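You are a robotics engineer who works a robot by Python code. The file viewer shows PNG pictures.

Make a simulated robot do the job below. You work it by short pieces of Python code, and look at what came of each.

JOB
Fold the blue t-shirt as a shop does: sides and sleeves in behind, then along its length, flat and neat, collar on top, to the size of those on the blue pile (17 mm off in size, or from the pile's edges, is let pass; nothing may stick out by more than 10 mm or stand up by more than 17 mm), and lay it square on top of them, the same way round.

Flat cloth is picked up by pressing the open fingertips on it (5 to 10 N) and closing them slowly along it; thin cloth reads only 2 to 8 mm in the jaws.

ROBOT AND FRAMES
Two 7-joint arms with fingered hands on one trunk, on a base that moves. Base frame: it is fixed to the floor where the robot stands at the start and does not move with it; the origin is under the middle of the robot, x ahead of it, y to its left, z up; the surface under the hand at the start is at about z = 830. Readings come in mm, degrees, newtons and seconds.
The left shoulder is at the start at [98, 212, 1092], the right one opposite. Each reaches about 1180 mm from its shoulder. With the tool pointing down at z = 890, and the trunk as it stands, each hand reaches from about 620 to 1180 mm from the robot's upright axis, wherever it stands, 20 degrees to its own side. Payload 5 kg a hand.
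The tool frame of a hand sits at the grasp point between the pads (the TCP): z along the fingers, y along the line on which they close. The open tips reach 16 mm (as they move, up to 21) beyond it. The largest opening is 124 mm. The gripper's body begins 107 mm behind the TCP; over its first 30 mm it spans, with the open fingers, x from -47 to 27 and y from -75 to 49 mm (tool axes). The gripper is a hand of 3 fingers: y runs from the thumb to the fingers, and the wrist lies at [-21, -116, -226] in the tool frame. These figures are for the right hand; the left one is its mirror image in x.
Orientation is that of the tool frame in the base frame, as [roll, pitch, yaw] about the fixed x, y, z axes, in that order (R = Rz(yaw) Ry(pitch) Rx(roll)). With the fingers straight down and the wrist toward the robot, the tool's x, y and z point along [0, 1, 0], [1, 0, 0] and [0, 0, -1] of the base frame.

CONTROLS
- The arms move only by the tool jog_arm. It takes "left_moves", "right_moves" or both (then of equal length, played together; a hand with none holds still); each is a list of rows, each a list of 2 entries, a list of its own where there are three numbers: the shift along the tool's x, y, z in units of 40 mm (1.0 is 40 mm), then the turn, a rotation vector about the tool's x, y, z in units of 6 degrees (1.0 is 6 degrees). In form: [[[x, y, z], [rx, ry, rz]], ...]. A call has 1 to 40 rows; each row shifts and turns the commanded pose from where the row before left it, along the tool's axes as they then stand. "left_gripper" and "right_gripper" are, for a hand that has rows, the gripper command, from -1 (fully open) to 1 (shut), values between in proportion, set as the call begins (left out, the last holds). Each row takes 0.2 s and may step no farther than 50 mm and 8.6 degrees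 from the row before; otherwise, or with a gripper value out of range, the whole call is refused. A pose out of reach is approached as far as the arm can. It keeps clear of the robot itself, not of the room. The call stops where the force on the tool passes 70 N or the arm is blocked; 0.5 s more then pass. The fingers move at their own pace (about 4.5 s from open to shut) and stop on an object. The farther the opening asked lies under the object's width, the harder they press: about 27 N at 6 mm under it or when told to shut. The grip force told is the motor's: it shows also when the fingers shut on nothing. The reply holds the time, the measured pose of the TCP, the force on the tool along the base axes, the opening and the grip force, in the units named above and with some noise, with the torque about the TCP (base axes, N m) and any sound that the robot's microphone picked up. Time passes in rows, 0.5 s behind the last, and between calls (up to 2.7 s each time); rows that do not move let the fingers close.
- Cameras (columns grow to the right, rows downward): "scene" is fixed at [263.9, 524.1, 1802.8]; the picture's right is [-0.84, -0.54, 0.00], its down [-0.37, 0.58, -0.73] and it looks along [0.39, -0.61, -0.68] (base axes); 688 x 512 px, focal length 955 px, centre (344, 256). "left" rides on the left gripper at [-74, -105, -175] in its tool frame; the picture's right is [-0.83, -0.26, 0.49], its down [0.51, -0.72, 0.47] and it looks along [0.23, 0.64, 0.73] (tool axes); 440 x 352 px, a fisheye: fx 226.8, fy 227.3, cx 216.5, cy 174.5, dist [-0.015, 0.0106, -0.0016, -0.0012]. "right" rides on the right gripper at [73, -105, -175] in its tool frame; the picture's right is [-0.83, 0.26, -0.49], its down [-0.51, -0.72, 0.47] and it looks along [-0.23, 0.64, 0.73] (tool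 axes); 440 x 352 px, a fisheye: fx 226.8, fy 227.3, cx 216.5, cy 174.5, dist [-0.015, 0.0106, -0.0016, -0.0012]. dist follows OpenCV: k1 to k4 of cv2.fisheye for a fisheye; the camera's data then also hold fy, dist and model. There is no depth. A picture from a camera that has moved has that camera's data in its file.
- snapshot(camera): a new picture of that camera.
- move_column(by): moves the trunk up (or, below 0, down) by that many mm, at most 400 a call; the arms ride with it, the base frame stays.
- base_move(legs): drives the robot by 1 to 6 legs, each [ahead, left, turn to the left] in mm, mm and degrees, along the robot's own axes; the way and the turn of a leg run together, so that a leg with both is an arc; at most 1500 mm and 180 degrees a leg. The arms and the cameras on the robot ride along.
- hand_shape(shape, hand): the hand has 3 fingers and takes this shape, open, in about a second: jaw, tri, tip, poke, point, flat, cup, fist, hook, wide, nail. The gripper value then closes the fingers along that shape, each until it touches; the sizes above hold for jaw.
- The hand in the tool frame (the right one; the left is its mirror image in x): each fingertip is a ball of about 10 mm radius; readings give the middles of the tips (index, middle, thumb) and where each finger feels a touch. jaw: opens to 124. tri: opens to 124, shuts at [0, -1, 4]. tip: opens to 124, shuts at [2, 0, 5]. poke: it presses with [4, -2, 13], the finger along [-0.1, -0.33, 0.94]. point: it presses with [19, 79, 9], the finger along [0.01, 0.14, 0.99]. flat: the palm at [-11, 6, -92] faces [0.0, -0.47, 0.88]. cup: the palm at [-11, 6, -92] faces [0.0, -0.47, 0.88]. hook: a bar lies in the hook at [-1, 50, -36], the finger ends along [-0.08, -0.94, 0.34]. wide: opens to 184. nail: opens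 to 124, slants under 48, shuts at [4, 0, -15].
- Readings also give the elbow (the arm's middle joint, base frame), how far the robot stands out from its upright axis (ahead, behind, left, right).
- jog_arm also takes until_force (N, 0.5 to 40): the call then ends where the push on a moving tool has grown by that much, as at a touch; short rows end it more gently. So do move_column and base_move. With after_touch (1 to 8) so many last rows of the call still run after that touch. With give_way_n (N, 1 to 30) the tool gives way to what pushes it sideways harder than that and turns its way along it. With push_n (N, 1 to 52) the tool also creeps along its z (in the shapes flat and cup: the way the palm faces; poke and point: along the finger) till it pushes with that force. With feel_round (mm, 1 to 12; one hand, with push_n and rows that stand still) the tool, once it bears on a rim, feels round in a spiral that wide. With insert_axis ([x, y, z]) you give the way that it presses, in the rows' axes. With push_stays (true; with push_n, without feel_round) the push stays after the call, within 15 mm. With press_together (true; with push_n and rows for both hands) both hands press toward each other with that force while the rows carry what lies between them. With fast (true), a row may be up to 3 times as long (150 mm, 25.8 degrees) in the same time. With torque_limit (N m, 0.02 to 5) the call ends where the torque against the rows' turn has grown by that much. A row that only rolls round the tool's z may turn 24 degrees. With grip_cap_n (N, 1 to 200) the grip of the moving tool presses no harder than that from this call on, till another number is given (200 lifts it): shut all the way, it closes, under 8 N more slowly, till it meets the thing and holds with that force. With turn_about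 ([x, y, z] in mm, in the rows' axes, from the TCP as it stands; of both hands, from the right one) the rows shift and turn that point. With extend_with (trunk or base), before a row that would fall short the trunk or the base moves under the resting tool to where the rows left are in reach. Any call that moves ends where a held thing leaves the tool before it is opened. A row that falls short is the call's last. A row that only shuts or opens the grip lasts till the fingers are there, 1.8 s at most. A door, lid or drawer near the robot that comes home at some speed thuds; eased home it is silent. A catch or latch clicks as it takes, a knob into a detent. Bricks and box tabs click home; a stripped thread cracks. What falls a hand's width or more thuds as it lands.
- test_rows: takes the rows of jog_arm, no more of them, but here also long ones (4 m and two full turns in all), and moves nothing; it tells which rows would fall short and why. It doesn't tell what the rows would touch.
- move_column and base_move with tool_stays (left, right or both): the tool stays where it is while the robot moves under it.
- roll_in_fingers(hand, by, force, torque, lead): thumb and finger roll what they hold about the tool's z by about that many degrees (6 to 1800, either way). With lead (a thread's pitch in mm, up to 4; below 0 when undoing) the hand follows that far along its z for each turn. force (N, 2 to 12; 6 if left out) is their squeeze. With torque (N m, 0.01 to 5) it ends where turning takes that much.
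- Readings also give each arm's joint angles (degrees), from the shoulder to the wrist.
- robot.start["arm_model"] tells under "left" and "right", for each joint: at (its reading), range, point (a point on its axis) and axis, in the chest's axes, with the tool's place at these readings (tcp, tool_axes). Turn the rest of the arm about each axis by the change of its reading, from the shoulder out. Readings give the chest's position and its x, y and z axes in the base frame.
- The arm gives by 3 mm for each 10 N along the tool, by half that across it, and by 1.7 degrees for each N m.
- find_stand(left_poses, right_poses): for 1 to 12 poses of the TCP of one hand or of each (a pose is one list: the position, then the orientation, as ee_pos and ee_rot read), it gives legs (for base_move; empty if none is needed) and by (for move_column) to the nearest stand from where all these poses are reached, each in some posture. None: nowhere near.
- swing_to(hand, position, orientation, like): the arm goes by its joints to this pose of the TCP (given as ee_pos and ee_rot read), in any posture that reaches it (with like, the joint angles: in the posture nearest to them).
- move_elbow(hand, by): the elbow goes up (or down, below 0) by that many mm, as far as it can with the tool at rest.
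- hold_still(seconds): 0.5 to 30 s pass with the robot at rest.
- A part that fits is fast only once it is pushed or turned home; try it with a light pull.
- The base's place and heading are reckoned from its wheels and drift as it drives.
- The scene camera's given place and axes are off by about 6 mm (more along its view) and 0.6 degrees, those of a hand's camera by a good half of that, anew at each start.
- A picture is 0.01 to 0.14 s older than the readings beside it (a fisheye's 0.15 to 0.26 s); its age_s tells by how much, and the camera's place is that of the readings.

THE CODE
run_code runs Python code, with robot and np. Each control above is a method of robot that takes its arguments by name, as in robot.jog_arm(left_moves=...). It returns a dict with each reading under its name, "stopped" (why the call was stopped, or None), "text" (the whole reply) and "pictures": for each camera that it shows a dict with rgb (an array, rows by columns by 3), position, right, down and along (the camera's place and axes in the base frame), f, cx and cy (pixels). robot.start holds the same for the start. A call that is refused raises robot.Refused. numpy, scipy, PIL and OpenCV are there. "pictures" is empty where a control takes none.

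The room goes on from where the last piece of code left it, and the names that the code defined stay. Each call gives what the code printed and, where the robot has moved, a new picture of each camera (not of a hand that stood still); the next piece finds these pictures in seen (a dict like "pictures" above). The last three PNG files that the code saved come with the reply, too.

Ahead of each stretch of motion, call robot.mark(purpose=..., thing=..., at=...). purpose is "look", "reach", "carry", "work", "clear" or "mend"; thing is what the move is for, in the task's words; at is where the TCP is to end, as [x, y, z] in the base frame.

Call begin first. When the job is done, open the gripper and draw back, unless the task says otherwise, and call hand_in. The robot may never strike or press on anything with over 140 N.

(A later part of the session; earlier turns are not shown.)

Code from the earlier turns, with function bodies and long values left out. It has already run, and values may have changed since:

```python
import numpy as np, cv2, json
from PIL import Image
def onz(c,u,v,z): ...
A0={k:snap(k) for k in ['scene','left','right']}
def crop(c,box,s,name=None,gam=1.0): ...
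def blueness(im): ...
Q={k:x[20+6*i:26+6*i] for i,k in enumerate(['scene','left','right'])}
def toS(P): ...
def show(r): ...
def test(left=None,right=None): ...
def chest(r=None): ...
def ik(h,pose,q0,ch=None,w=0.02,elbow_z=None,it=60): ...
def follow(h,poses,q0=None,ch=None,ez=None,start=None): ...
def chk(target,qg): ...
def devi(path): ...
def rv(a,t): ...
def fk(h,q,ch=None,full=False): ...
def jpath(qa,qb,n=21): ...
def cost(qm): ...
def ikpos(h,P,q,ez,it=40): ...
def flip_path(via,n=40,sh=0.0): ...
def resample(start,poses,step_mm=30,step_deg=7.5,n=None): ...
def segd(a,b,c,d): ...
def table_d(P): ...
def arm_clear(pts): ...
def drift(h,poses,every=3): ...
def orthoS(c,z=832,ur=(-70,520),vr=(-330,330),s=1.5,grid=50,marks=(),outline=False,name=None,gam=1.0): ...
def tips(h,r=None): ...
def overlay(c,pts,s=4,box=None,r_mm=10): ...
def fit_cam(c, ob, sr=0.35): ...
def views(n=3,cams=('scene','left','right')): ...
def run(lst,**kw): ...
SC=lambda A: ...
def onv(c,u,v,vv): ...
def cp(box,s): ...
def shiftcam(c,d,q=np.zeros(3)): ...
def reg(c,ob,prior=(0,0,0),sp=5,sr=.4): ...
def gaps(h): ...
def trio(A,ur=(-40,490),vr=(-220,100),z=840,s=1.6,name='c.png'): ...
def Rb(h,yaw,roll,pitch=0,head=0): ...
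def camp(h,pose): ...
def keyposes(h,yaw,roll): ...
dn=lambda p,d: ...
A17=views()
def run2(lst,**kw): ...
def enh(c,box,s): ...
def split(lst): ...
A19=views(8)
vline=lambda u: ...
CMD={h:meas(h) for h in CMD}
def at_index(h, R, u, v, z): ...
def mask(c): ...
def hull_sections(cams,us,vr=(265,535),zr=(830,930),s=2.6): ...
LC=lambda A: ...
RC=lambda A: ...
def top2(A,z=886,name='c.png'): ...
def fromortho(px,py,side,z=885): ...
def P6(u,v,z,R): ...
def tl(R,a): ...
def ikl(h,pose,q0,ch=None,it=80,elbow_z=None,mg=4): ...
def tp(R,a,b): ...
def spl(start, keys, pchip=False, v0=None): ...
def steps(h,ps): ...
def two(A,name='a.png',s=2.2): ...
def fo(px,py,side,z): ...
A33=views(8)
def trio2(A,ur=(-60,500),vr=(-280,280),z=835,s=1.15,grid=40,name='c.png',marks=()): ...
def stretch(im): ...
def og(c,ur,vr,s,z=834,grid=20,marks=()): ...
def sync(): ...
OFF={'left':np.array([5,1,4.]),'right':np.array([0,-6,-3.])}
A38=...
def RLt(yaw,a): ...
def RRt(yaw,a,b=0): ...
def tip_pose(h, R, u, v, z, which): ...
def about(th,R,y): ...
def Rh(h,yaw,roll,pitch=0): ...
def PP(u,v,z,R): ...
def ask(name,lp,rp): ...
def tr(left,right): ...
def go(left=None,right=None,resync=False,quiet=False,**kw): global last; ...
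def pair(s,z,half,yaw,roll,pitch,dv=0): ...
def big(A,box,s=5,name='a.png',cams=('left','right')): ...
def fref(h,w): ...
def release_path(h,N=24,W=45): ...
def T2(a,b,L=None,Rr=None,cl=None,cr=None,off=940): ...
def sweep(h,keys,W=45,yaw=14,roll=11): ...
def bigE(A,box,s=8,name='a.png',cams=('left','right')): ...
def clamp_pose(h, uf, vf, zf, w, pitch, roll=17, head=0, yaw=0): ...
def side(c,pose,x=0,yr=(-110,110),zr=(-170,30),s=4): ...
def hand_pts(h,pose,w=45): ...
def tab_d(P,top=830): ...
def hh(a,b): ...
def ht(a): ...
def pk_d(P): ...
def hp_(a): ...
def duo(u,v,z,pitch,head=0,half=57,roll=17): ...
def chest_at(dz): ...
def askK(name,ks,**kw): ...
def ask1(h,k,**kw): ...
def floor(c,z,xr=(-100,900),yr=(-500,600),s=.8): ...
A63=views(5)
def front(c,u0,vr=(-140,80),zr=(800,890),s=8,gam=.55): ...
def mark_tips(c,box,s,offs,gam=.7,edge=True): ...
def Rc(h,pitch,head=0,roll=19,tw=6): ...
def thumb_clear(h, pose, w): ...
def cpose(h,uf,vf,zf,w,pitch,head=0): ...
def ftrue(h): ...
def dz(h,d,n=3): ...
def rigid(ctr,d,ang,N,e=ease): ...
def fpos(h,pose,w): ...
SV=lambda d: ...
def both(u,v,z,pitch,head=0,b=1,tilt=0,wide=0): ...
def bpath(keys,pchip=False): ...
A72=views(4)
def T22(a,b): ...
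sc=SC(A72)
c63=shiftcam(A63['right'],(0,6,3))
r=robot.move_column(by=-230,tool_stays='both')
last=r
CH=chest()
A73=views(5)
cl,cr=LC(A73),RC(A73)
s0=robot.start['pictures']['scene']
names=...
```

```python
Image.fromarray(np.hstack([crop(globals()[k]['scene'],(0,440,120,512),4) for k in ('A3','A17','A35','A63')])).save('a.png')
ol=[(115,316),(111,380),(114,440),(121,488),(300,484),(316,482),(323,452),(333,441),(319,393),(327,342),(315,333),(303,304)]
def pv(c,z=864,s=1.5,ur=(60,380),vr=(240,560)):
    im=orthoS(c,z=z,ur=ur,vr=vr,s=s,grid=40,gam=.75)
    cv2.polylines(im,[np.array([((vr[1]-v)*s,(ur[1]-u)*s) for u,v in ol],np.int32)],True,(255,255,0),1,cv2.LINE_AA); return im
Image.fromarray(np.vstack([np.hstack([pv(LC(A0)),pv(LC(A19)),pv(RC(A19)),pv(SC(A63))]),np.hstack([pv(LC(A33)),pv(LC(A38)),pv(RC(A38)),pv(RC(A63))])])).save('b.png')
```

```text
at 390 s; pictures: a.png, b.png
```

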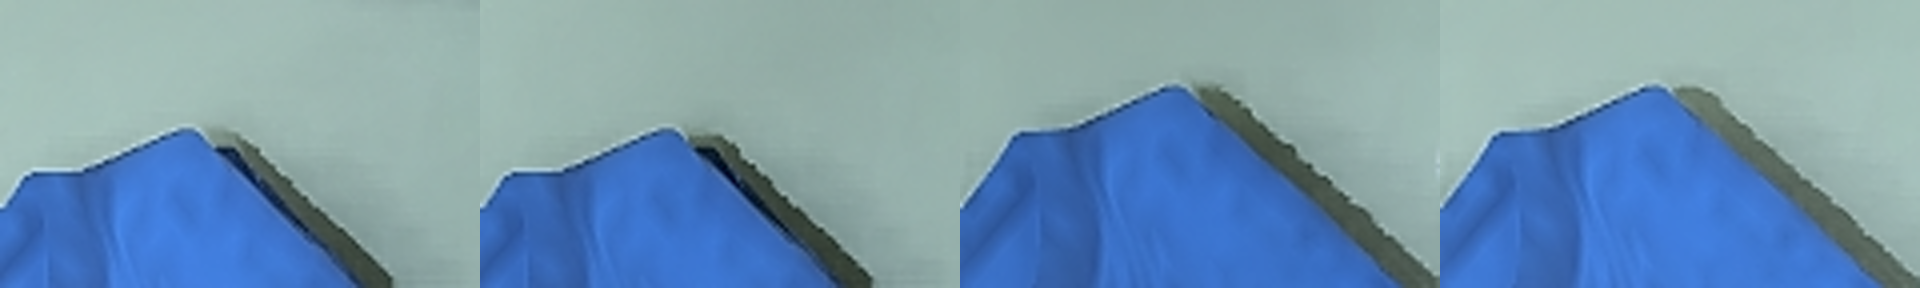

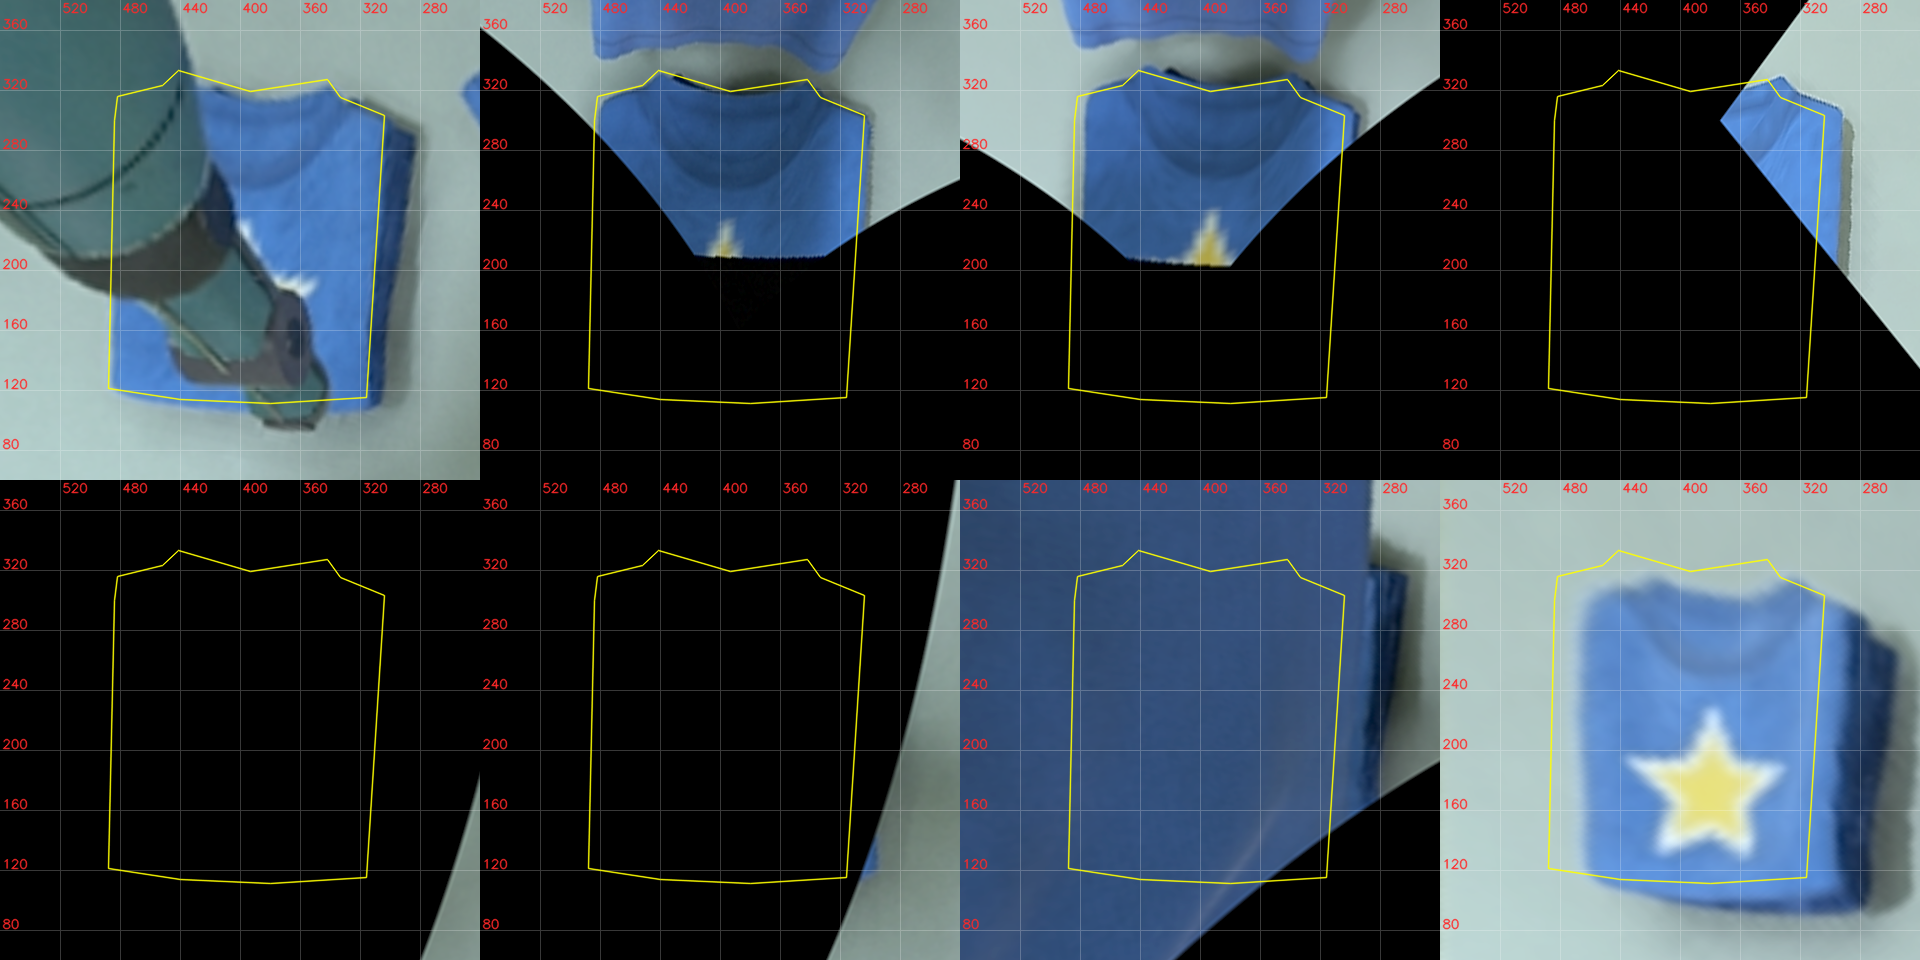

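```python
def so(A): return orthoS(SC(A),z=864,ur=(200,345),vr=(275,385),s=5,grid=0)
a,b=so(A17),so(A63)
def bl(im): return (blueness(im.astype(float))>.25)
def edgepts(A):
    c=SC(A); m=bl(c['rgb']).astype(np.uint8); g=c['rgb'].astype(float).sum(2); m&=(g>np.percentile(g[470:512,0:60],30)*.62).astype(np.uint8)
    pts=[]
    for x in range(2,100):
        ys=np.where(m[450:512,x])[0]
        if len(ys): pts.append(toS(onz(c,x,450+ys[0]-.5,864))[:2])
    return np.array(pts)
e0,e1=edgepts(A17),edgepts(A63)
from scipy.optimize import least_squares
from scipy.spatial import cKDTree
dense=np.vstack([np.linspace(e1[i],e1[i+1],8) for i in range(len(e1)-1)]); kd=cKDTree(dense)
def tf(x,P): 
    c,s=np.cos(np.radians(x[2])),np.sin(np.radians(x[2])); d=np.asarray(P,float)-[300,320]
    return np.c_[c*d[:,0]-s*d[:,1],s*d[:,0]+c*d[:,1]]+[300,320]+x[:2]
sol=least_squares(lambda x:kd.query(tf(x,e0))[0],[4,-12,2.],loss='soft_l1'); print(sol.x,np.median(sol.fun))
ol0=list(ol); ol=[tuple(p) for p in tf(sol.x,ol0).round(0)]; print(ol)
Image.fromarray(np.hstack([pv(SC(A63),s=1.5),pv(LC(A73),s=1.5),pv(RC(A73),s=1.5),pv(RC(A63),s=1.5)])).save('b.png')
Image.fromarray(np.hstack([a,b])).save('a.png')
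```

```text
[  5.7 -14.    1.7] 0.3312662980834121
[(np.float64(121.0), np.float64(296.0)), (np.float64(115.0), np.float64(360.0)), (np.float64(116.0), np.float64(420.0)), (np.float64(122.0), np.float64(469.0)), (np.float64(301.0), np.float64(470.0)), (np.float64(317.0), np.float64(468.0)), (np.float64(325.0), np.float64(439.0)), (np.float64(335.0), np.float64(428.0)), (np.float64(323.0), np.float64(379.0)), (np.float64(332.0), np.float64(329.0)), (np.float64(320.0), np.float64(319.0)), (np.float64(309.0), np.float64(290.0))]
at 390 s; pictures: b.png, a.png
```

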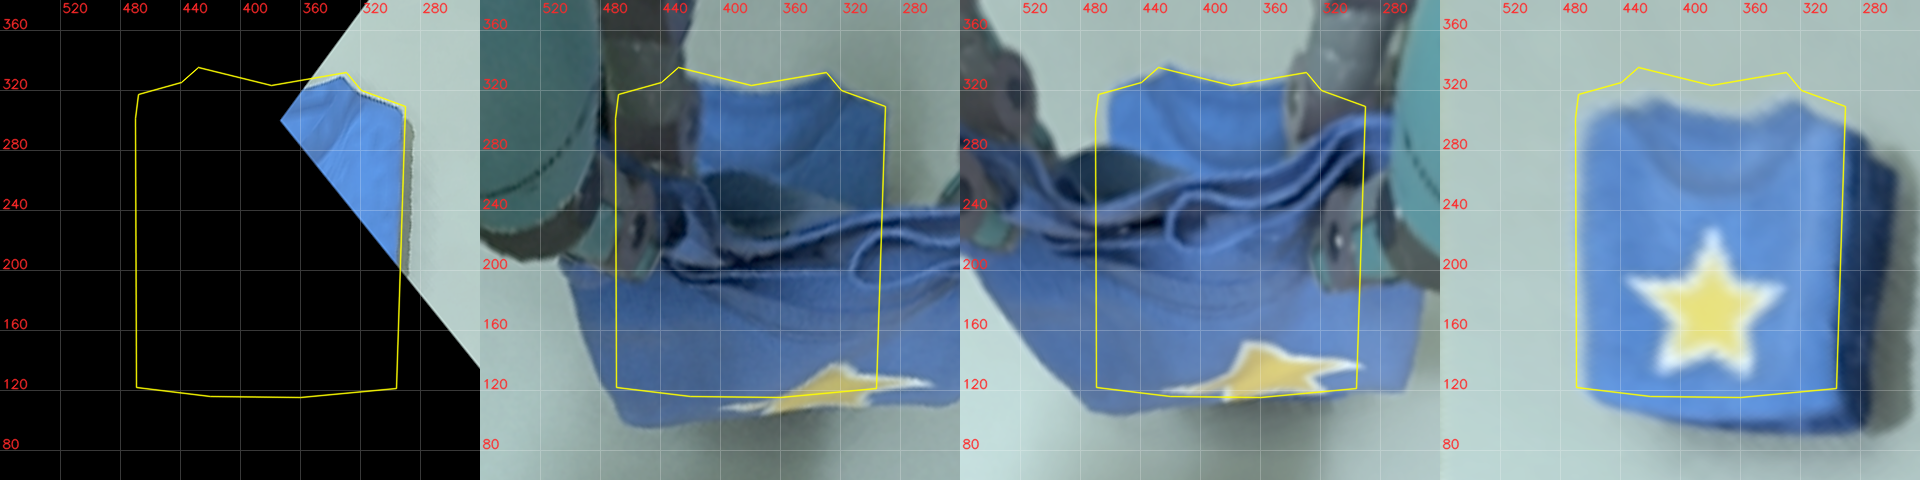

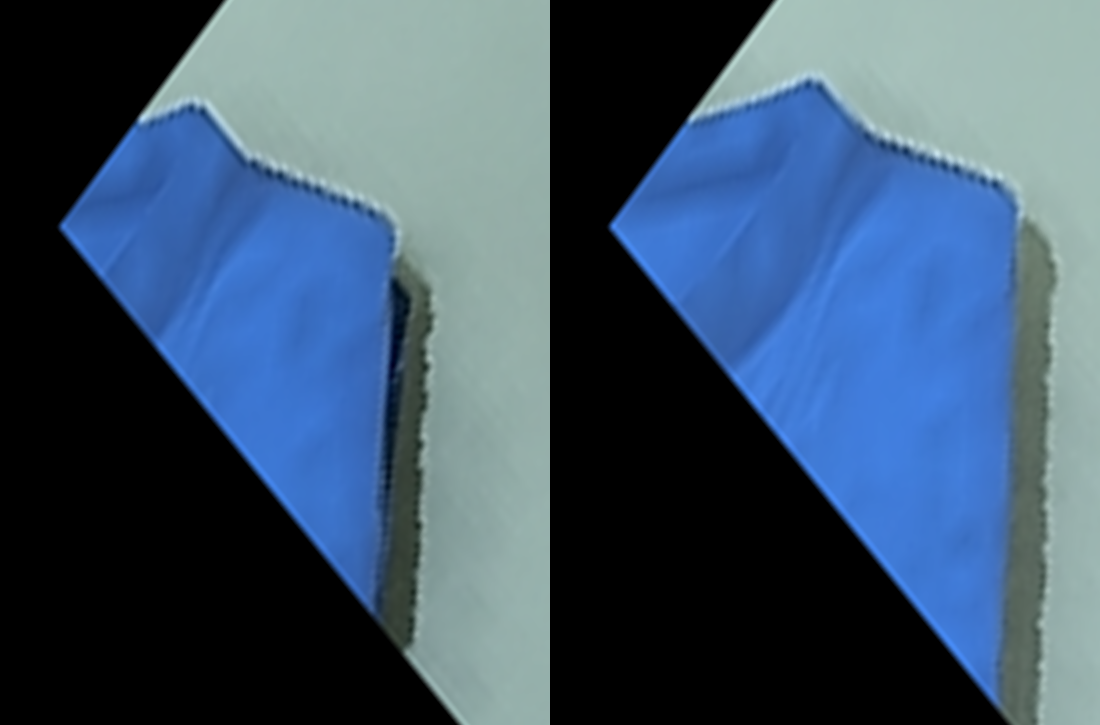

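```python
A73=views(10,('left','right')); cl,cr=LC(A73),RC(A73)
Image.fromarray(np.hstack([crop(cl,(190,140,360,300),5.5,gam=.8),crop(cr,(85,140,255,300),5.5,gam=.8)])).save('a.png')
Image.fromarray(np.hstack([orthoS(c,z=925,ur=(40,220),vr=(240,520),s=3.3,grid=20,gam=.8) for c in (cl,cr)])).save('b.png')
```

```text
at 390 s; pictures: a.png, b.png
```

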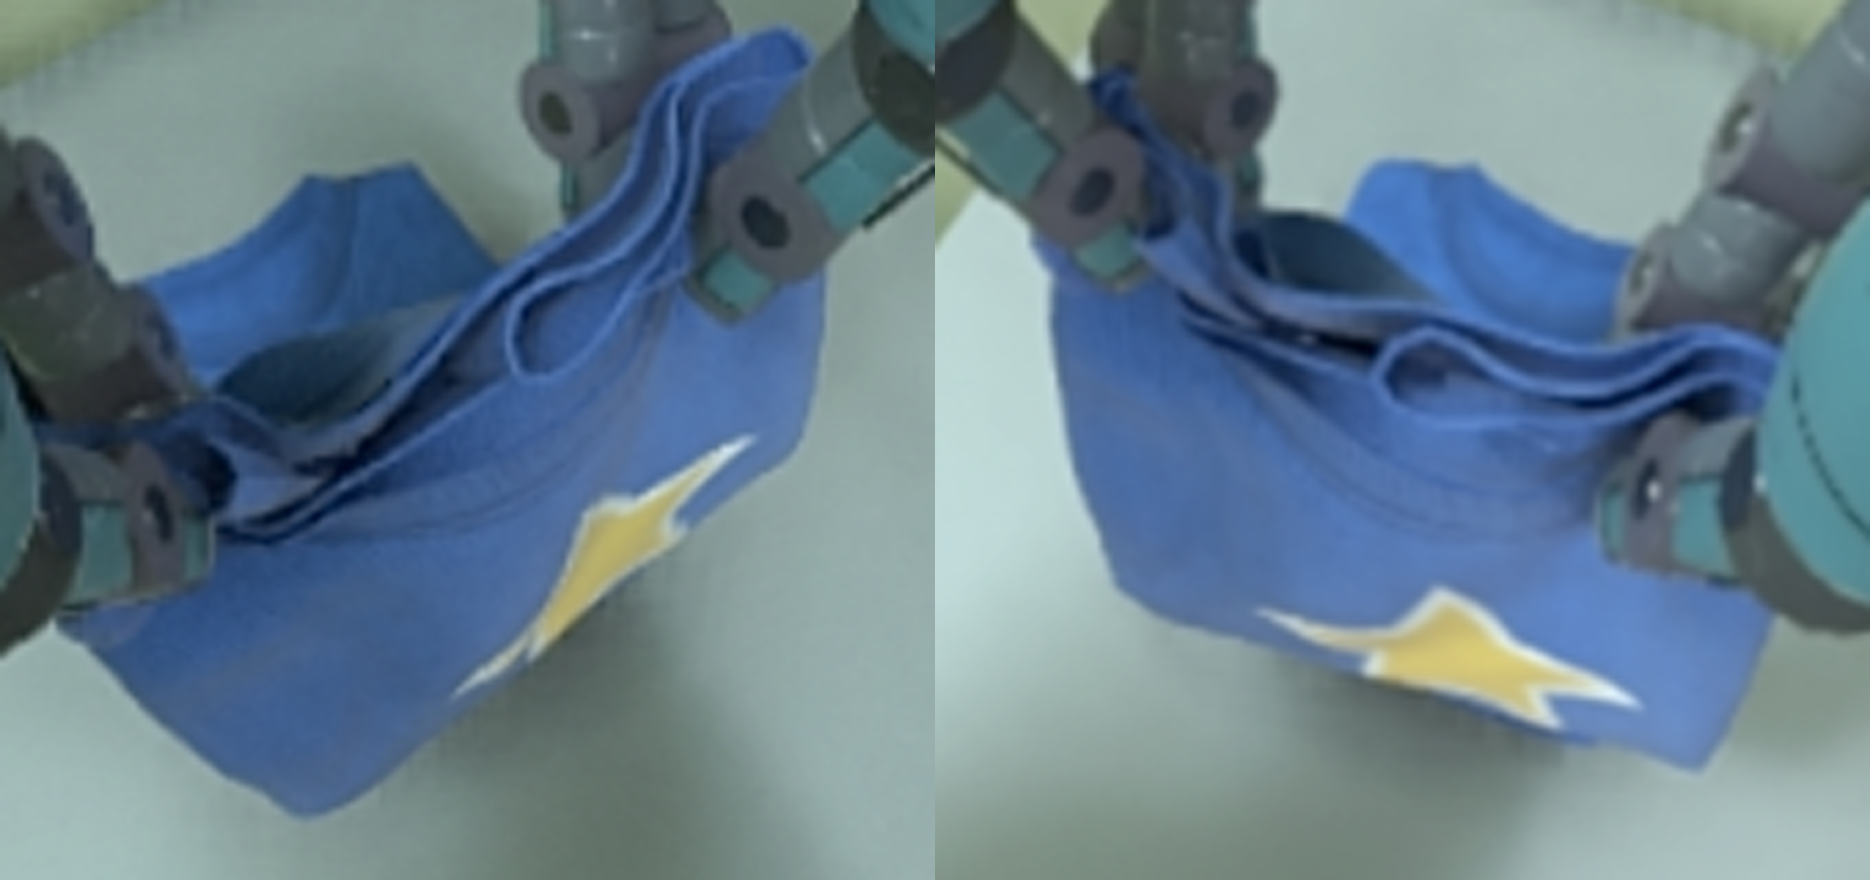

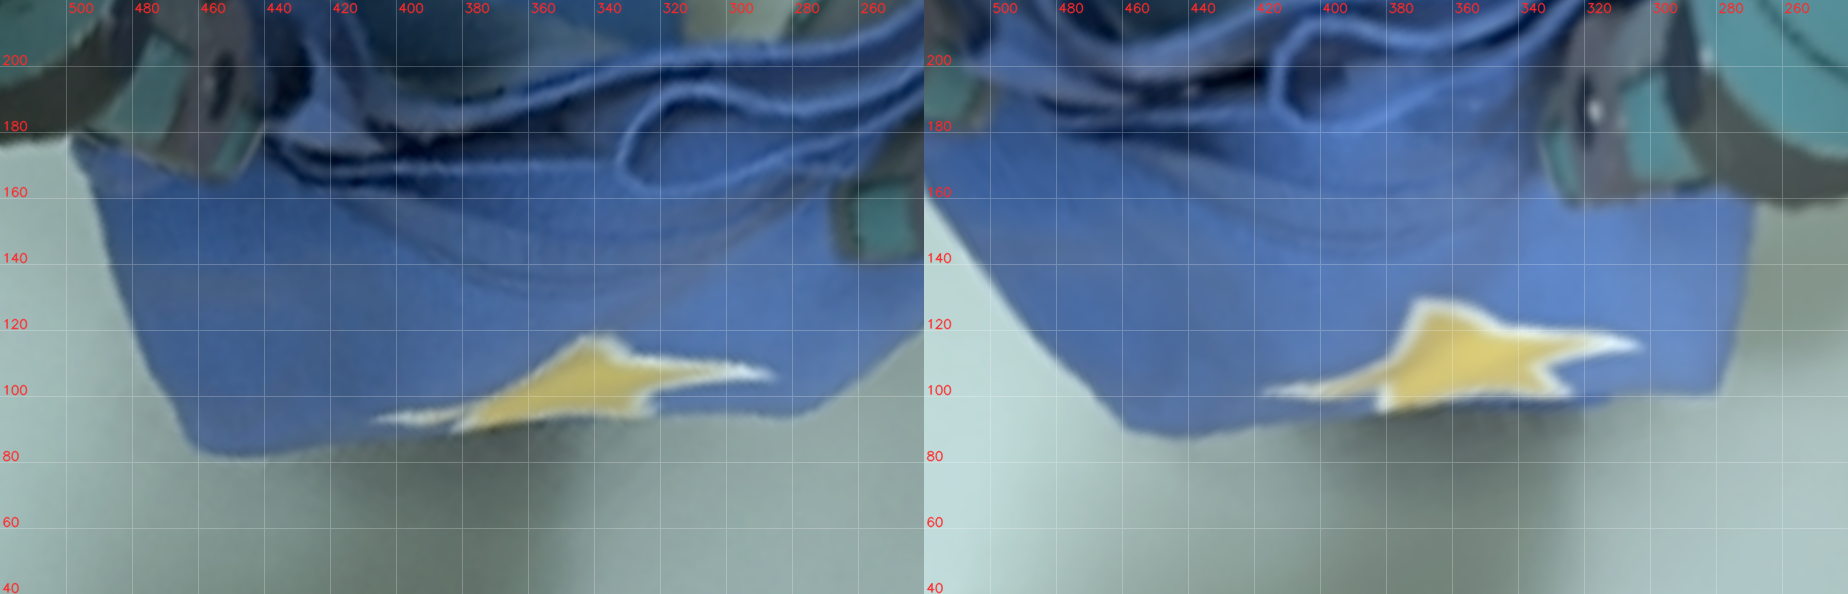

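```python
K1=[(0,110,394,1095,0,-5.5,1),(5,110,402,1066,0,-5.5,1),(8,130,401,1048,-4,-5.5,1),(11,162,398,1026,-11,-5.5,1),(14,195,394.5,998,-18,-5.5,1),(18,218,392,976,-23,-5.5,1)]
K2=[(18,218,392,976,-23,-5.5,1),(23,255,388,935,-29,-5.5,1),(30,282,385,898,-33,-5.5,1),(34,330,385,915,-25,-5.5,1)]
PL,PR,xs=bpath(K1,True); QL,QR,_=bpath([(k[0]-18,)+k[1:] for k in K2],True); CH=chest()
print(steps('left',PL)); drift('right',PR+QR,4); drift('left',PL+QL,8); test(PL+QL,PR+QR)
```

```text
(15.6, 2.5)
right 0 [ 125.    8.  -70.  101.   54. -100.   94.] err 0 elbow [ 569. -247. 1150.] clear 320
right 4 [123.   8. -71. 101.  52. -99.  95.] err 0 elbow [ 569. -244. 1135.] clear 305
right 8 [121.   8. -71.  95.  55. -96.  91.] err 0 elbow [ 569. -247. 1117.] clear 287
right 12 [118.   8. -69.  84.  61. -92.  84.] err 0 elbow [ 568. -242. 1095.] clear 265
right 16 [116.   6. -68.  76.  65. -91.  78.] err 0 elbow [ 567. -231. 1082.] clear 252
right 20 [115.   5. -67.  69.  67. -89.  74.] err 0 elbow [ 567. -220. 1073.] clear 243
right 24 [114.   3. -67.  60.  69. -88.  68.] err 0 elbow [ 565. -202. 1063.] clear 233
right 28 [113.   1. -67.  55.  70. -87.  65.] err 0 elbow [ 564. -189. 1058.] clear 228
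right 32 [116.  -1. -68.  48.  67. -82.  60.] err 0 elbow [ 566. -171. 1079.] clear 249
right 33 [116.  -1. -68.  48.  66. -82.  60.] err 0 elbow [ 566. -169. 1082.] clear 252
left 0 [140.  72. -88. 104. 101. -64.  22.] err 0 elbow [ 263.  656. 1183.] clear 434
left 8 [137.  68. -91.  98. 102. -65.  19.] err 0 elbow [ 299.  641. 1179.] clear 401
left 16 [133.  52. -94.  75. 107. -76.  14.] err 0 elbow [ 412.  564. 1181.] clear 364
left 24 [129.  41. -96.  57. 110. -81.   8.] err 0 elbow [ 476.  496. 1161.] clear 331
left 32 [127.  33. -95.  43. 110. -79.   0.] err 0 elbow [ 511.  442. 1151.] clear 321
left 33 [127.  33. -94.  42. 110. -78.  -0.] err 0 elbow [ 512.  440. 1151.] clear 322
every row is in reach
left fingertips at the last pose, as now bent (base frame): [[952.0, 302.0, 913.0], [955.0, 326.0, 906.0], [938.0, 316.0, 917.0]]
right fingertips at the last pose, as now bent (base frame): [[933.0, 209.0, 909.0], [929.0, 186.0, 902.0], [913.0, 200.0, 915.0]]
at 390 s; pictures: scene
```

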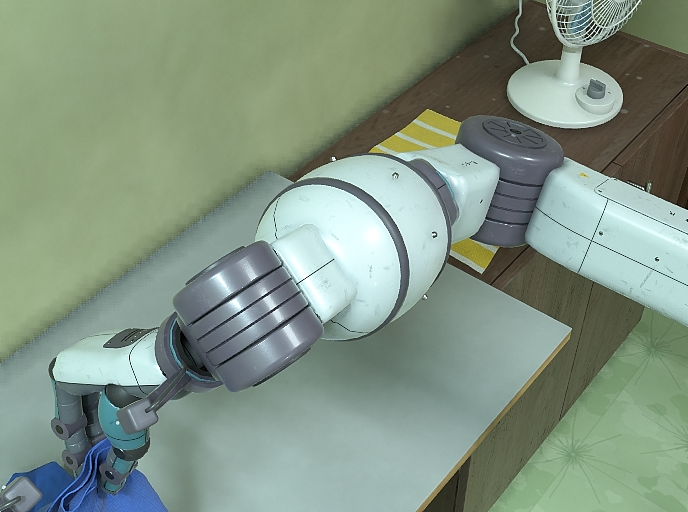

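```python
K1=[(0,110,394,1095,0,-5.5,1),(5,118,402,1064,0,-5.5,1),(8,137,401,1047,-4,-5.5,1),(11,166,398,1025,-11,-5.5,1),(14,197,394.5,997,-18,-5.5,1),(18,218,392,976,-23,-5.5,1)]
PL,PR,xs=bpath(K1,True)
robot.mark(purpose='carry',thing='folded blue t-shirt',at=both(282,385,898,-33,-5.5)[1][0].tolist())
go(PL,PR)
for h in ('left','right'): print(h,ftrue(h),gaps(h))
A74=views(5); two(A74)
def top3(A,z=880,name='c.png',ur=(70,370),vr=(235,525),s=2.6,cams=None):
    ims=[orthoS(c,z=z,ur=ur,vr=vr,s=s,grid=20,gam=.75) for c in (cams or (LC(A),RC(A)))]
    for im in ims: cv2.polylines(im,[np.array([((vr[1]-v)*s,(ur[1]-u)*s) for u,v in ol],np.int32)],True,(255,255,0),1,cv2.LINE_AA)
    Image.fromarray(np.hstack(ims)).save(name)
top3(A74,z=875)
```

```text
t 393.7 stopped None
left uvz [227.2 446.9 976.9] dcmd [ 1.4 -0.  -1.4] rpy [-157.8   16.2   79.9] F [0.3, -0.4, -0.1] w 0.0 gf 26.8
   tips [[-9.3, 3.8, 4.9], [15.5, 3.0, 5.8], [1.1, -13.0, 5.6]] q [133.0, 51.1, -94.4, 73.9, 107.0, -76.2, 13.7]
right uvz [213.4 332.1 974.8] dcmd [ 1.1 -0.3  0.1] rpy [-157.6  -15.2   77.7] F [0.2, 0.0, -1.6] w 0.0 gf 27.7
   tips [[8.1, 7.3, 5.5], [-16.5, 7.2, 3.9], [-2.4, -13.1, 3.6]] q [118.1, 6.7, -70.2, 74.9, 67.8, -88.9, 78.3]
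left [array([226. , 435.2, 970.8]), array([226.8, 458.9, 963.3]), array([211.1, 448. , 973.3])] [19.8 21.5]
right [array([219.2, 347.3, 971.3]), array([216.9, 323.3, 966.3]), array([199.7, 336.9, 977.8])] [23.  24.7]
at 394 s; pictures: scene, right, left, a.png, c.png
```

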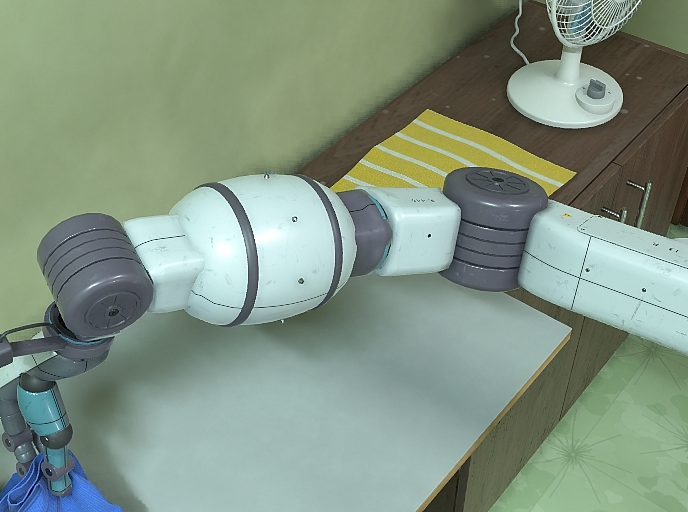

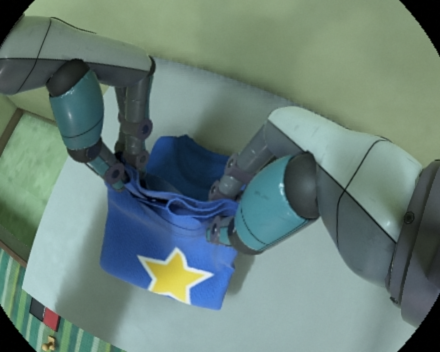

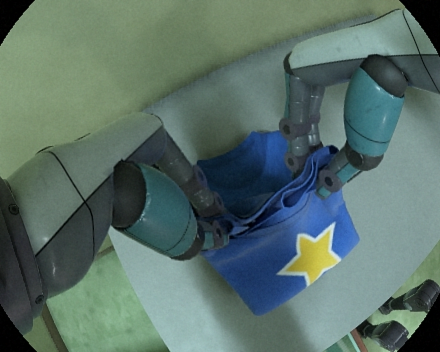

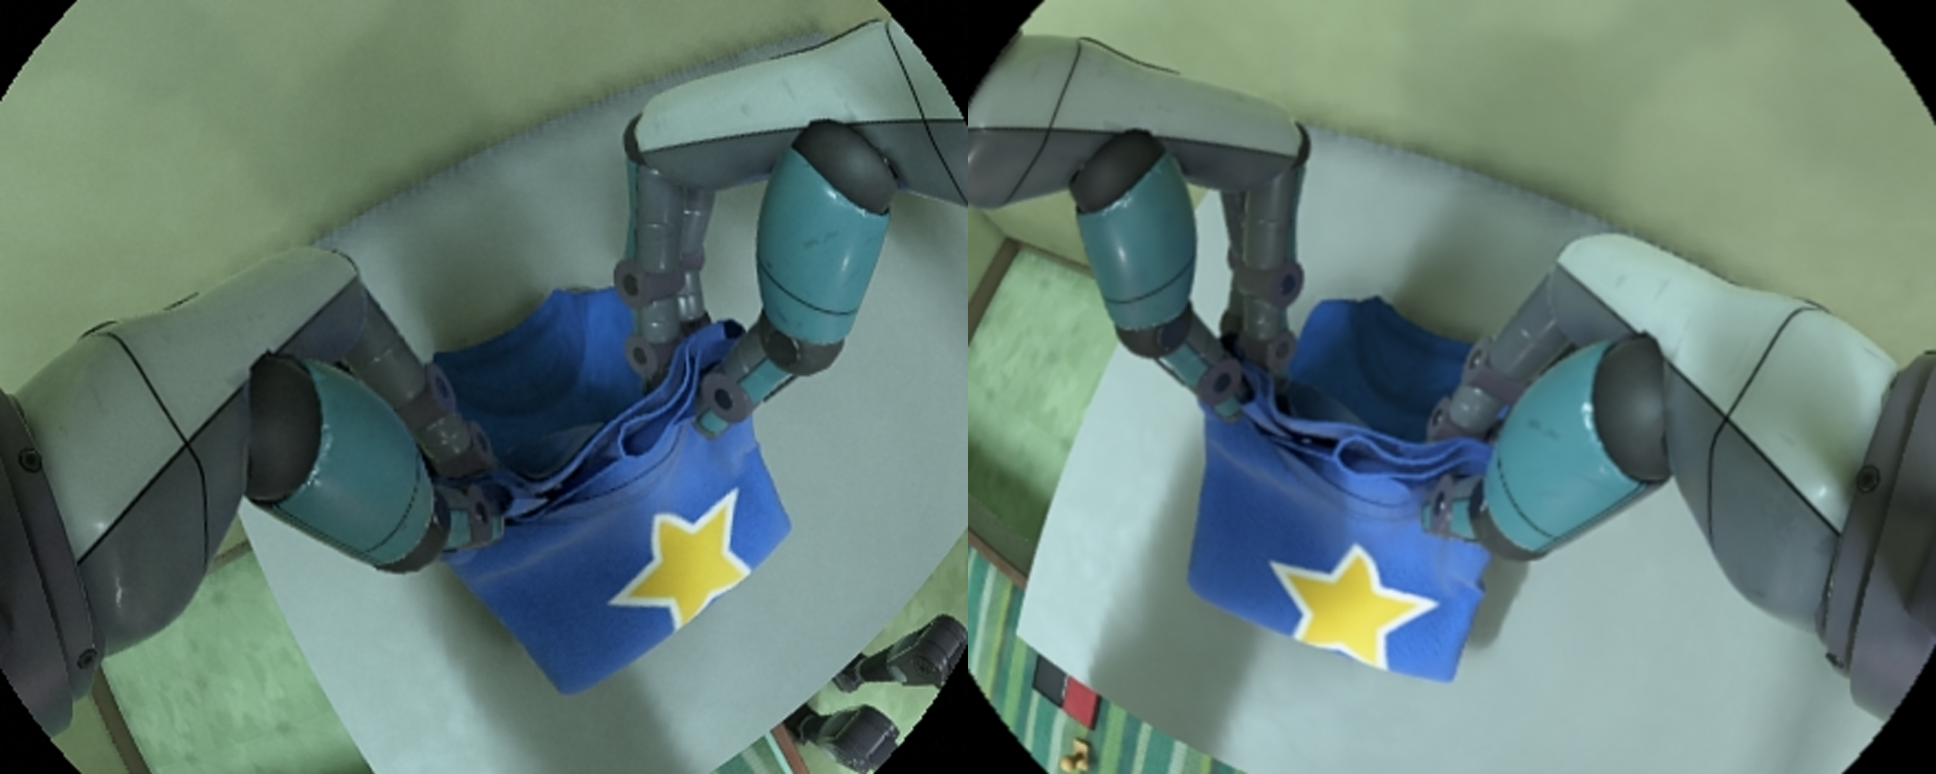

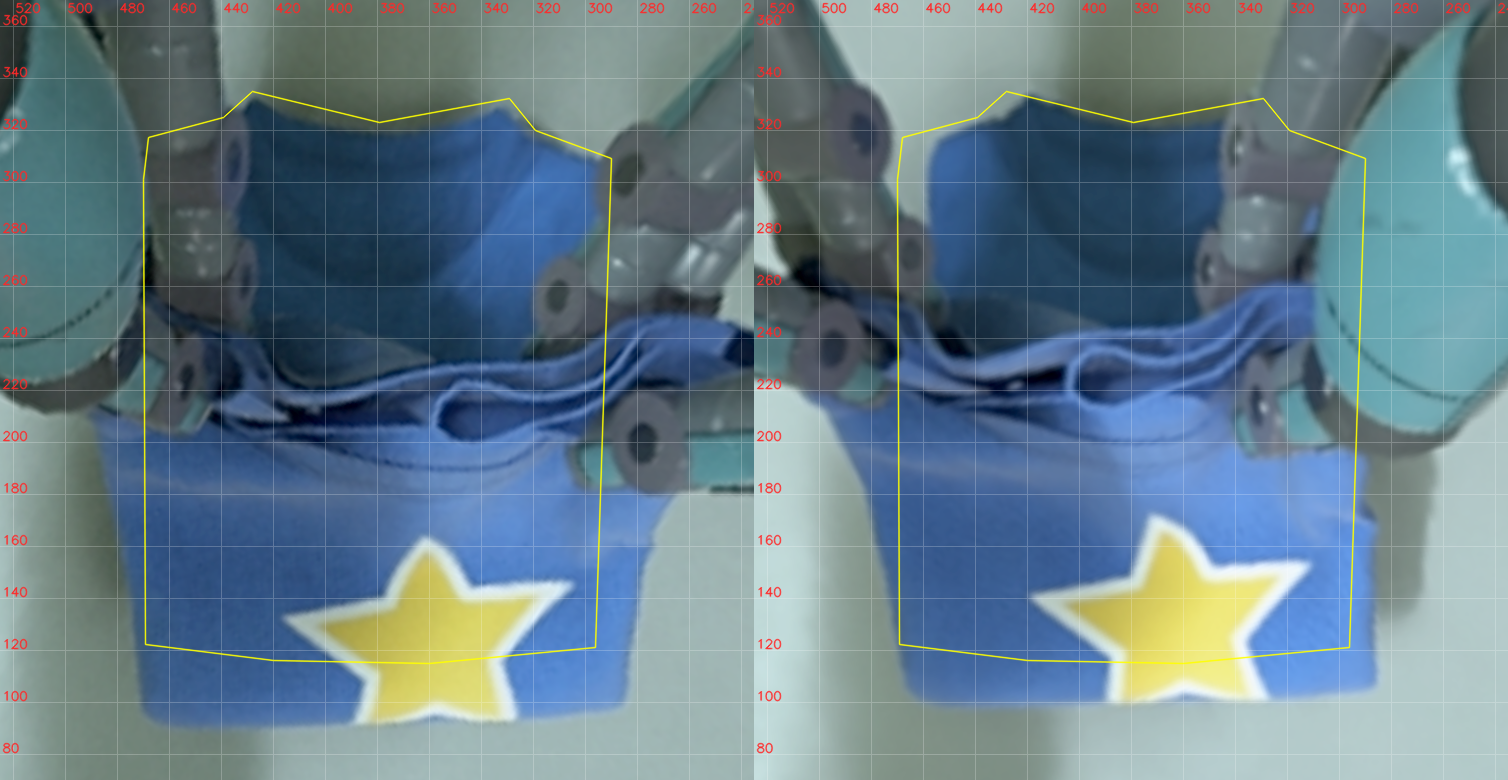

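```python
K2=[(0,218,392,976,-23,-5.5,1),(5,254,389,940,-29,-4.6,1),(9,275,386,910,-32,-3.9,1),(13,284,385,897,-33,-3.6,1)]
PL,PR,xs=bpath(K2,True)
robot.mark(purpose='carry',thing='folded blue t-shirt',at=PR[-1][0].tolist())
go(PL,PR)
for h in ('left','right'): print(h,ftrue(h),gaps(h))
A75=views(5); two(A75); top3(A75,z=882)
```

```text
t 396.7 stopped None
left uvz [291.1 439.3 899. ] dcmd [ 1.2 -0.8 -0.2] rpy [-147.3   15.7   84.8] F [0.1, -0.3, 1.3] w 0.0 gf 27.1
   tips [[-9.3, 3.8, 4.9], [15.5, 3.0, 5.8], [1.1, -13.0, 5.6]] q [126.9, 36.1, -96.2, 48.9, 109.9, -82.0, 6.7]
right uvz [280.7 324.5 896.5] dcmd [ 0.5 -0.6  0.7] rpy [-147.6  -14.7   76.7] F [0.7, -0.2, -1.2] w 0.0 gf 27.0
   tips [[8.1, 7.3, 5.5], [-16.5, 7.2, 3.9], [-2.4, -13.1, 3.6]] q [115.1, 0.6, -69.2, 51.5, 73.0, -85.1, 61.6]
left [array([289.7, 427.7, 892.6]), array([288.4, 451.5, 885.5]), array([275.1, 439.9, 897.9])] [19.8 21.5]
right [array([285.2, 340. , 892.3]), array([282.8, 316. , 887.4]), array([267.4, 329. , 901.7])] [23.  24.7]
at 399 s; pictures: scene, right, left, a.png, c.png
```

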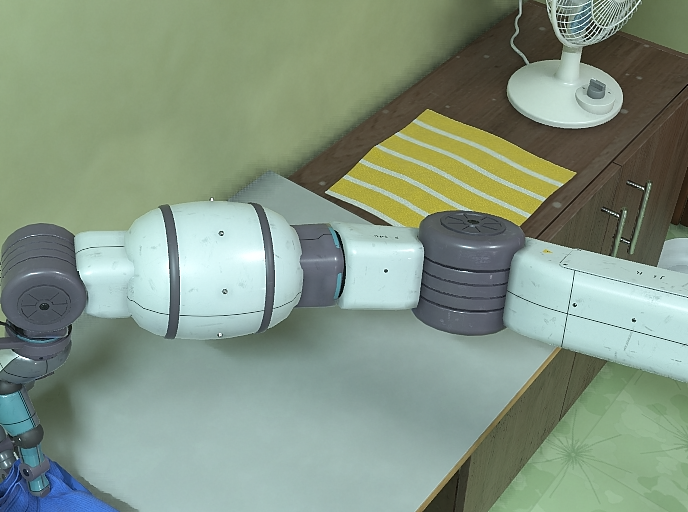

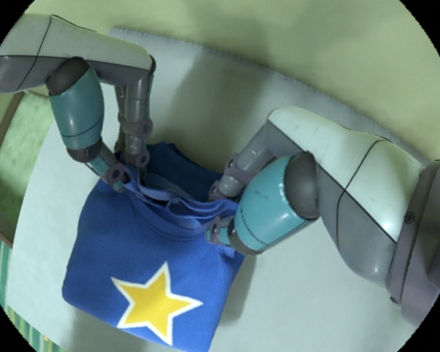

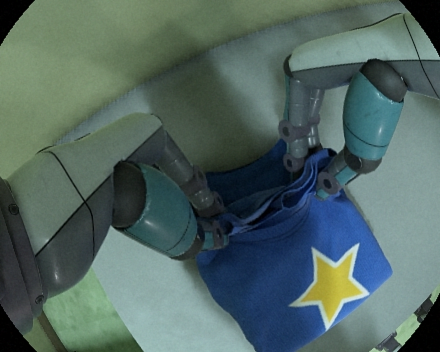

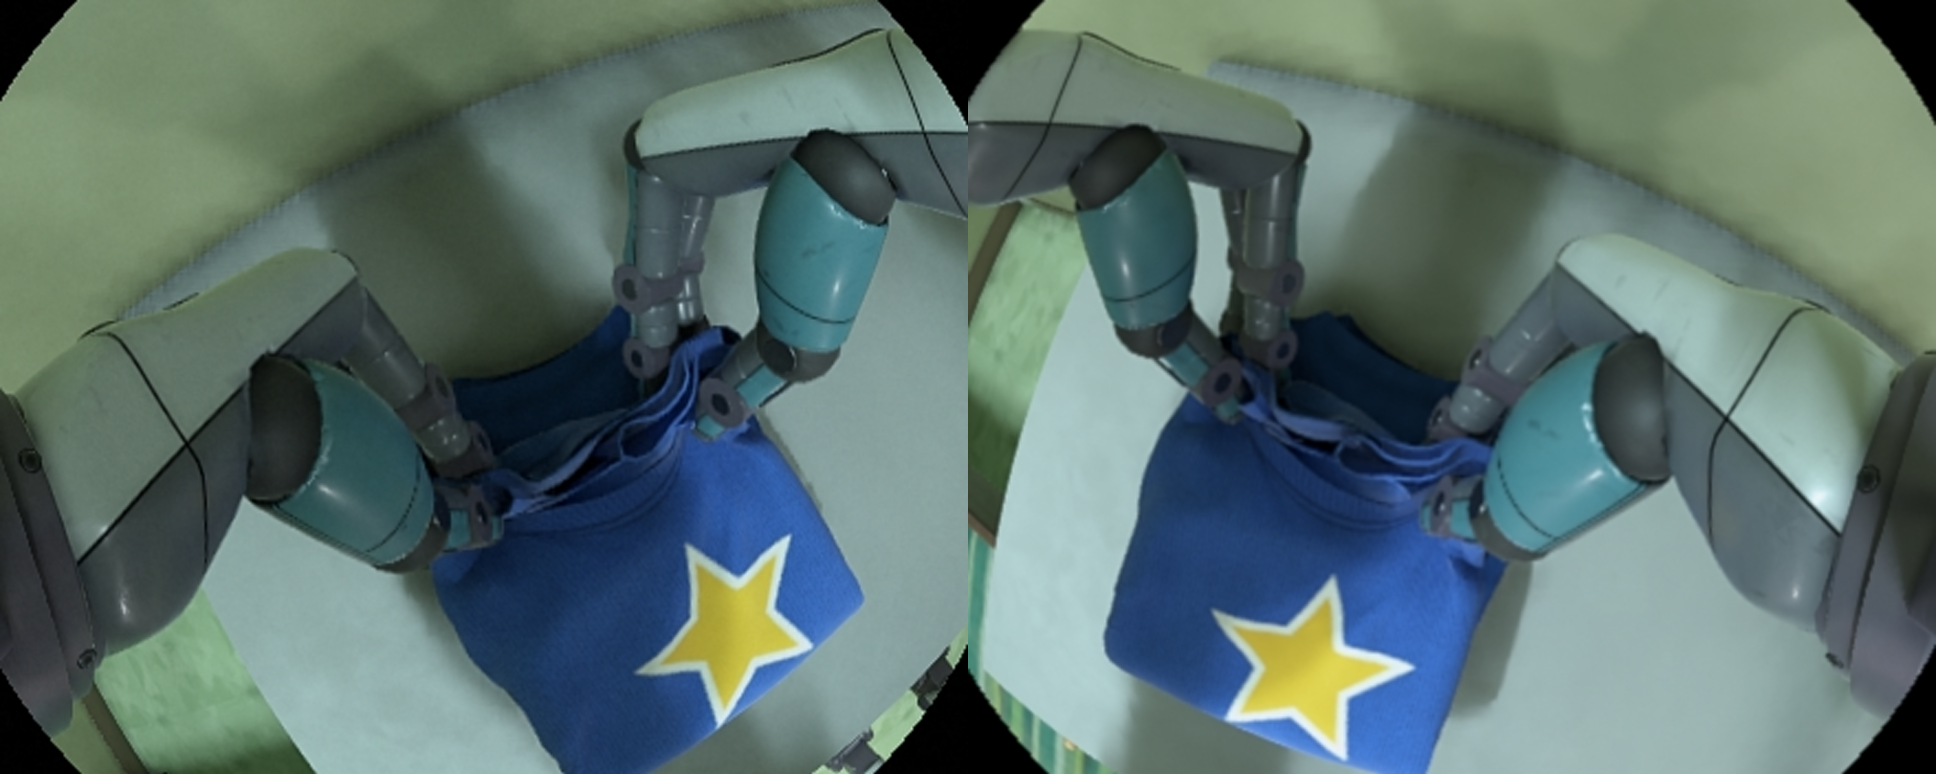

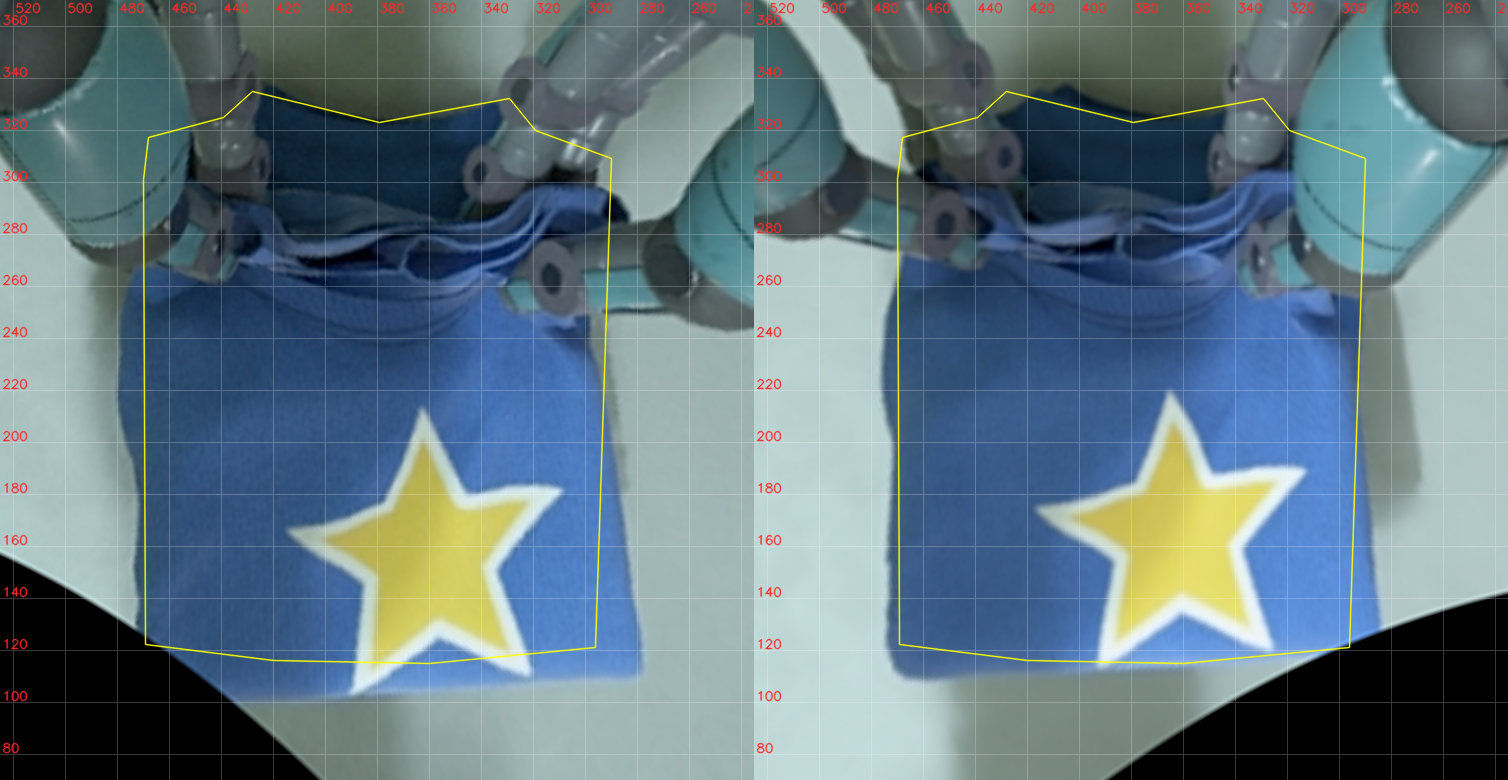

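```python
cl,cr=LC(A75),RC(A75); print(toS(cl['position']),toS(cr['position']))
Image.fromarray(np.hstack([orthoS(c,z=830,ur=(0,560),vr=(150,700),s=1.6,grid=50,gam=.6) for c in (cl,cr)])).save('a.png')
Image.fromarray(np.hstack([crop(cl,(180,120,350,250),5.5,gam=.45),crop(cr,(90,120,260,250),5.5,gam=.45)])).save('b.png')
Image.fromarray(crop(SC(A75),(0,400,160,512),7,gam=.7)).save('c.png')
```

```text
[ 296.3  422.2 1111.7] [ 288.2  349.3 1113.7]
at 399 s; pictures: a.png, b.png, c.png
```

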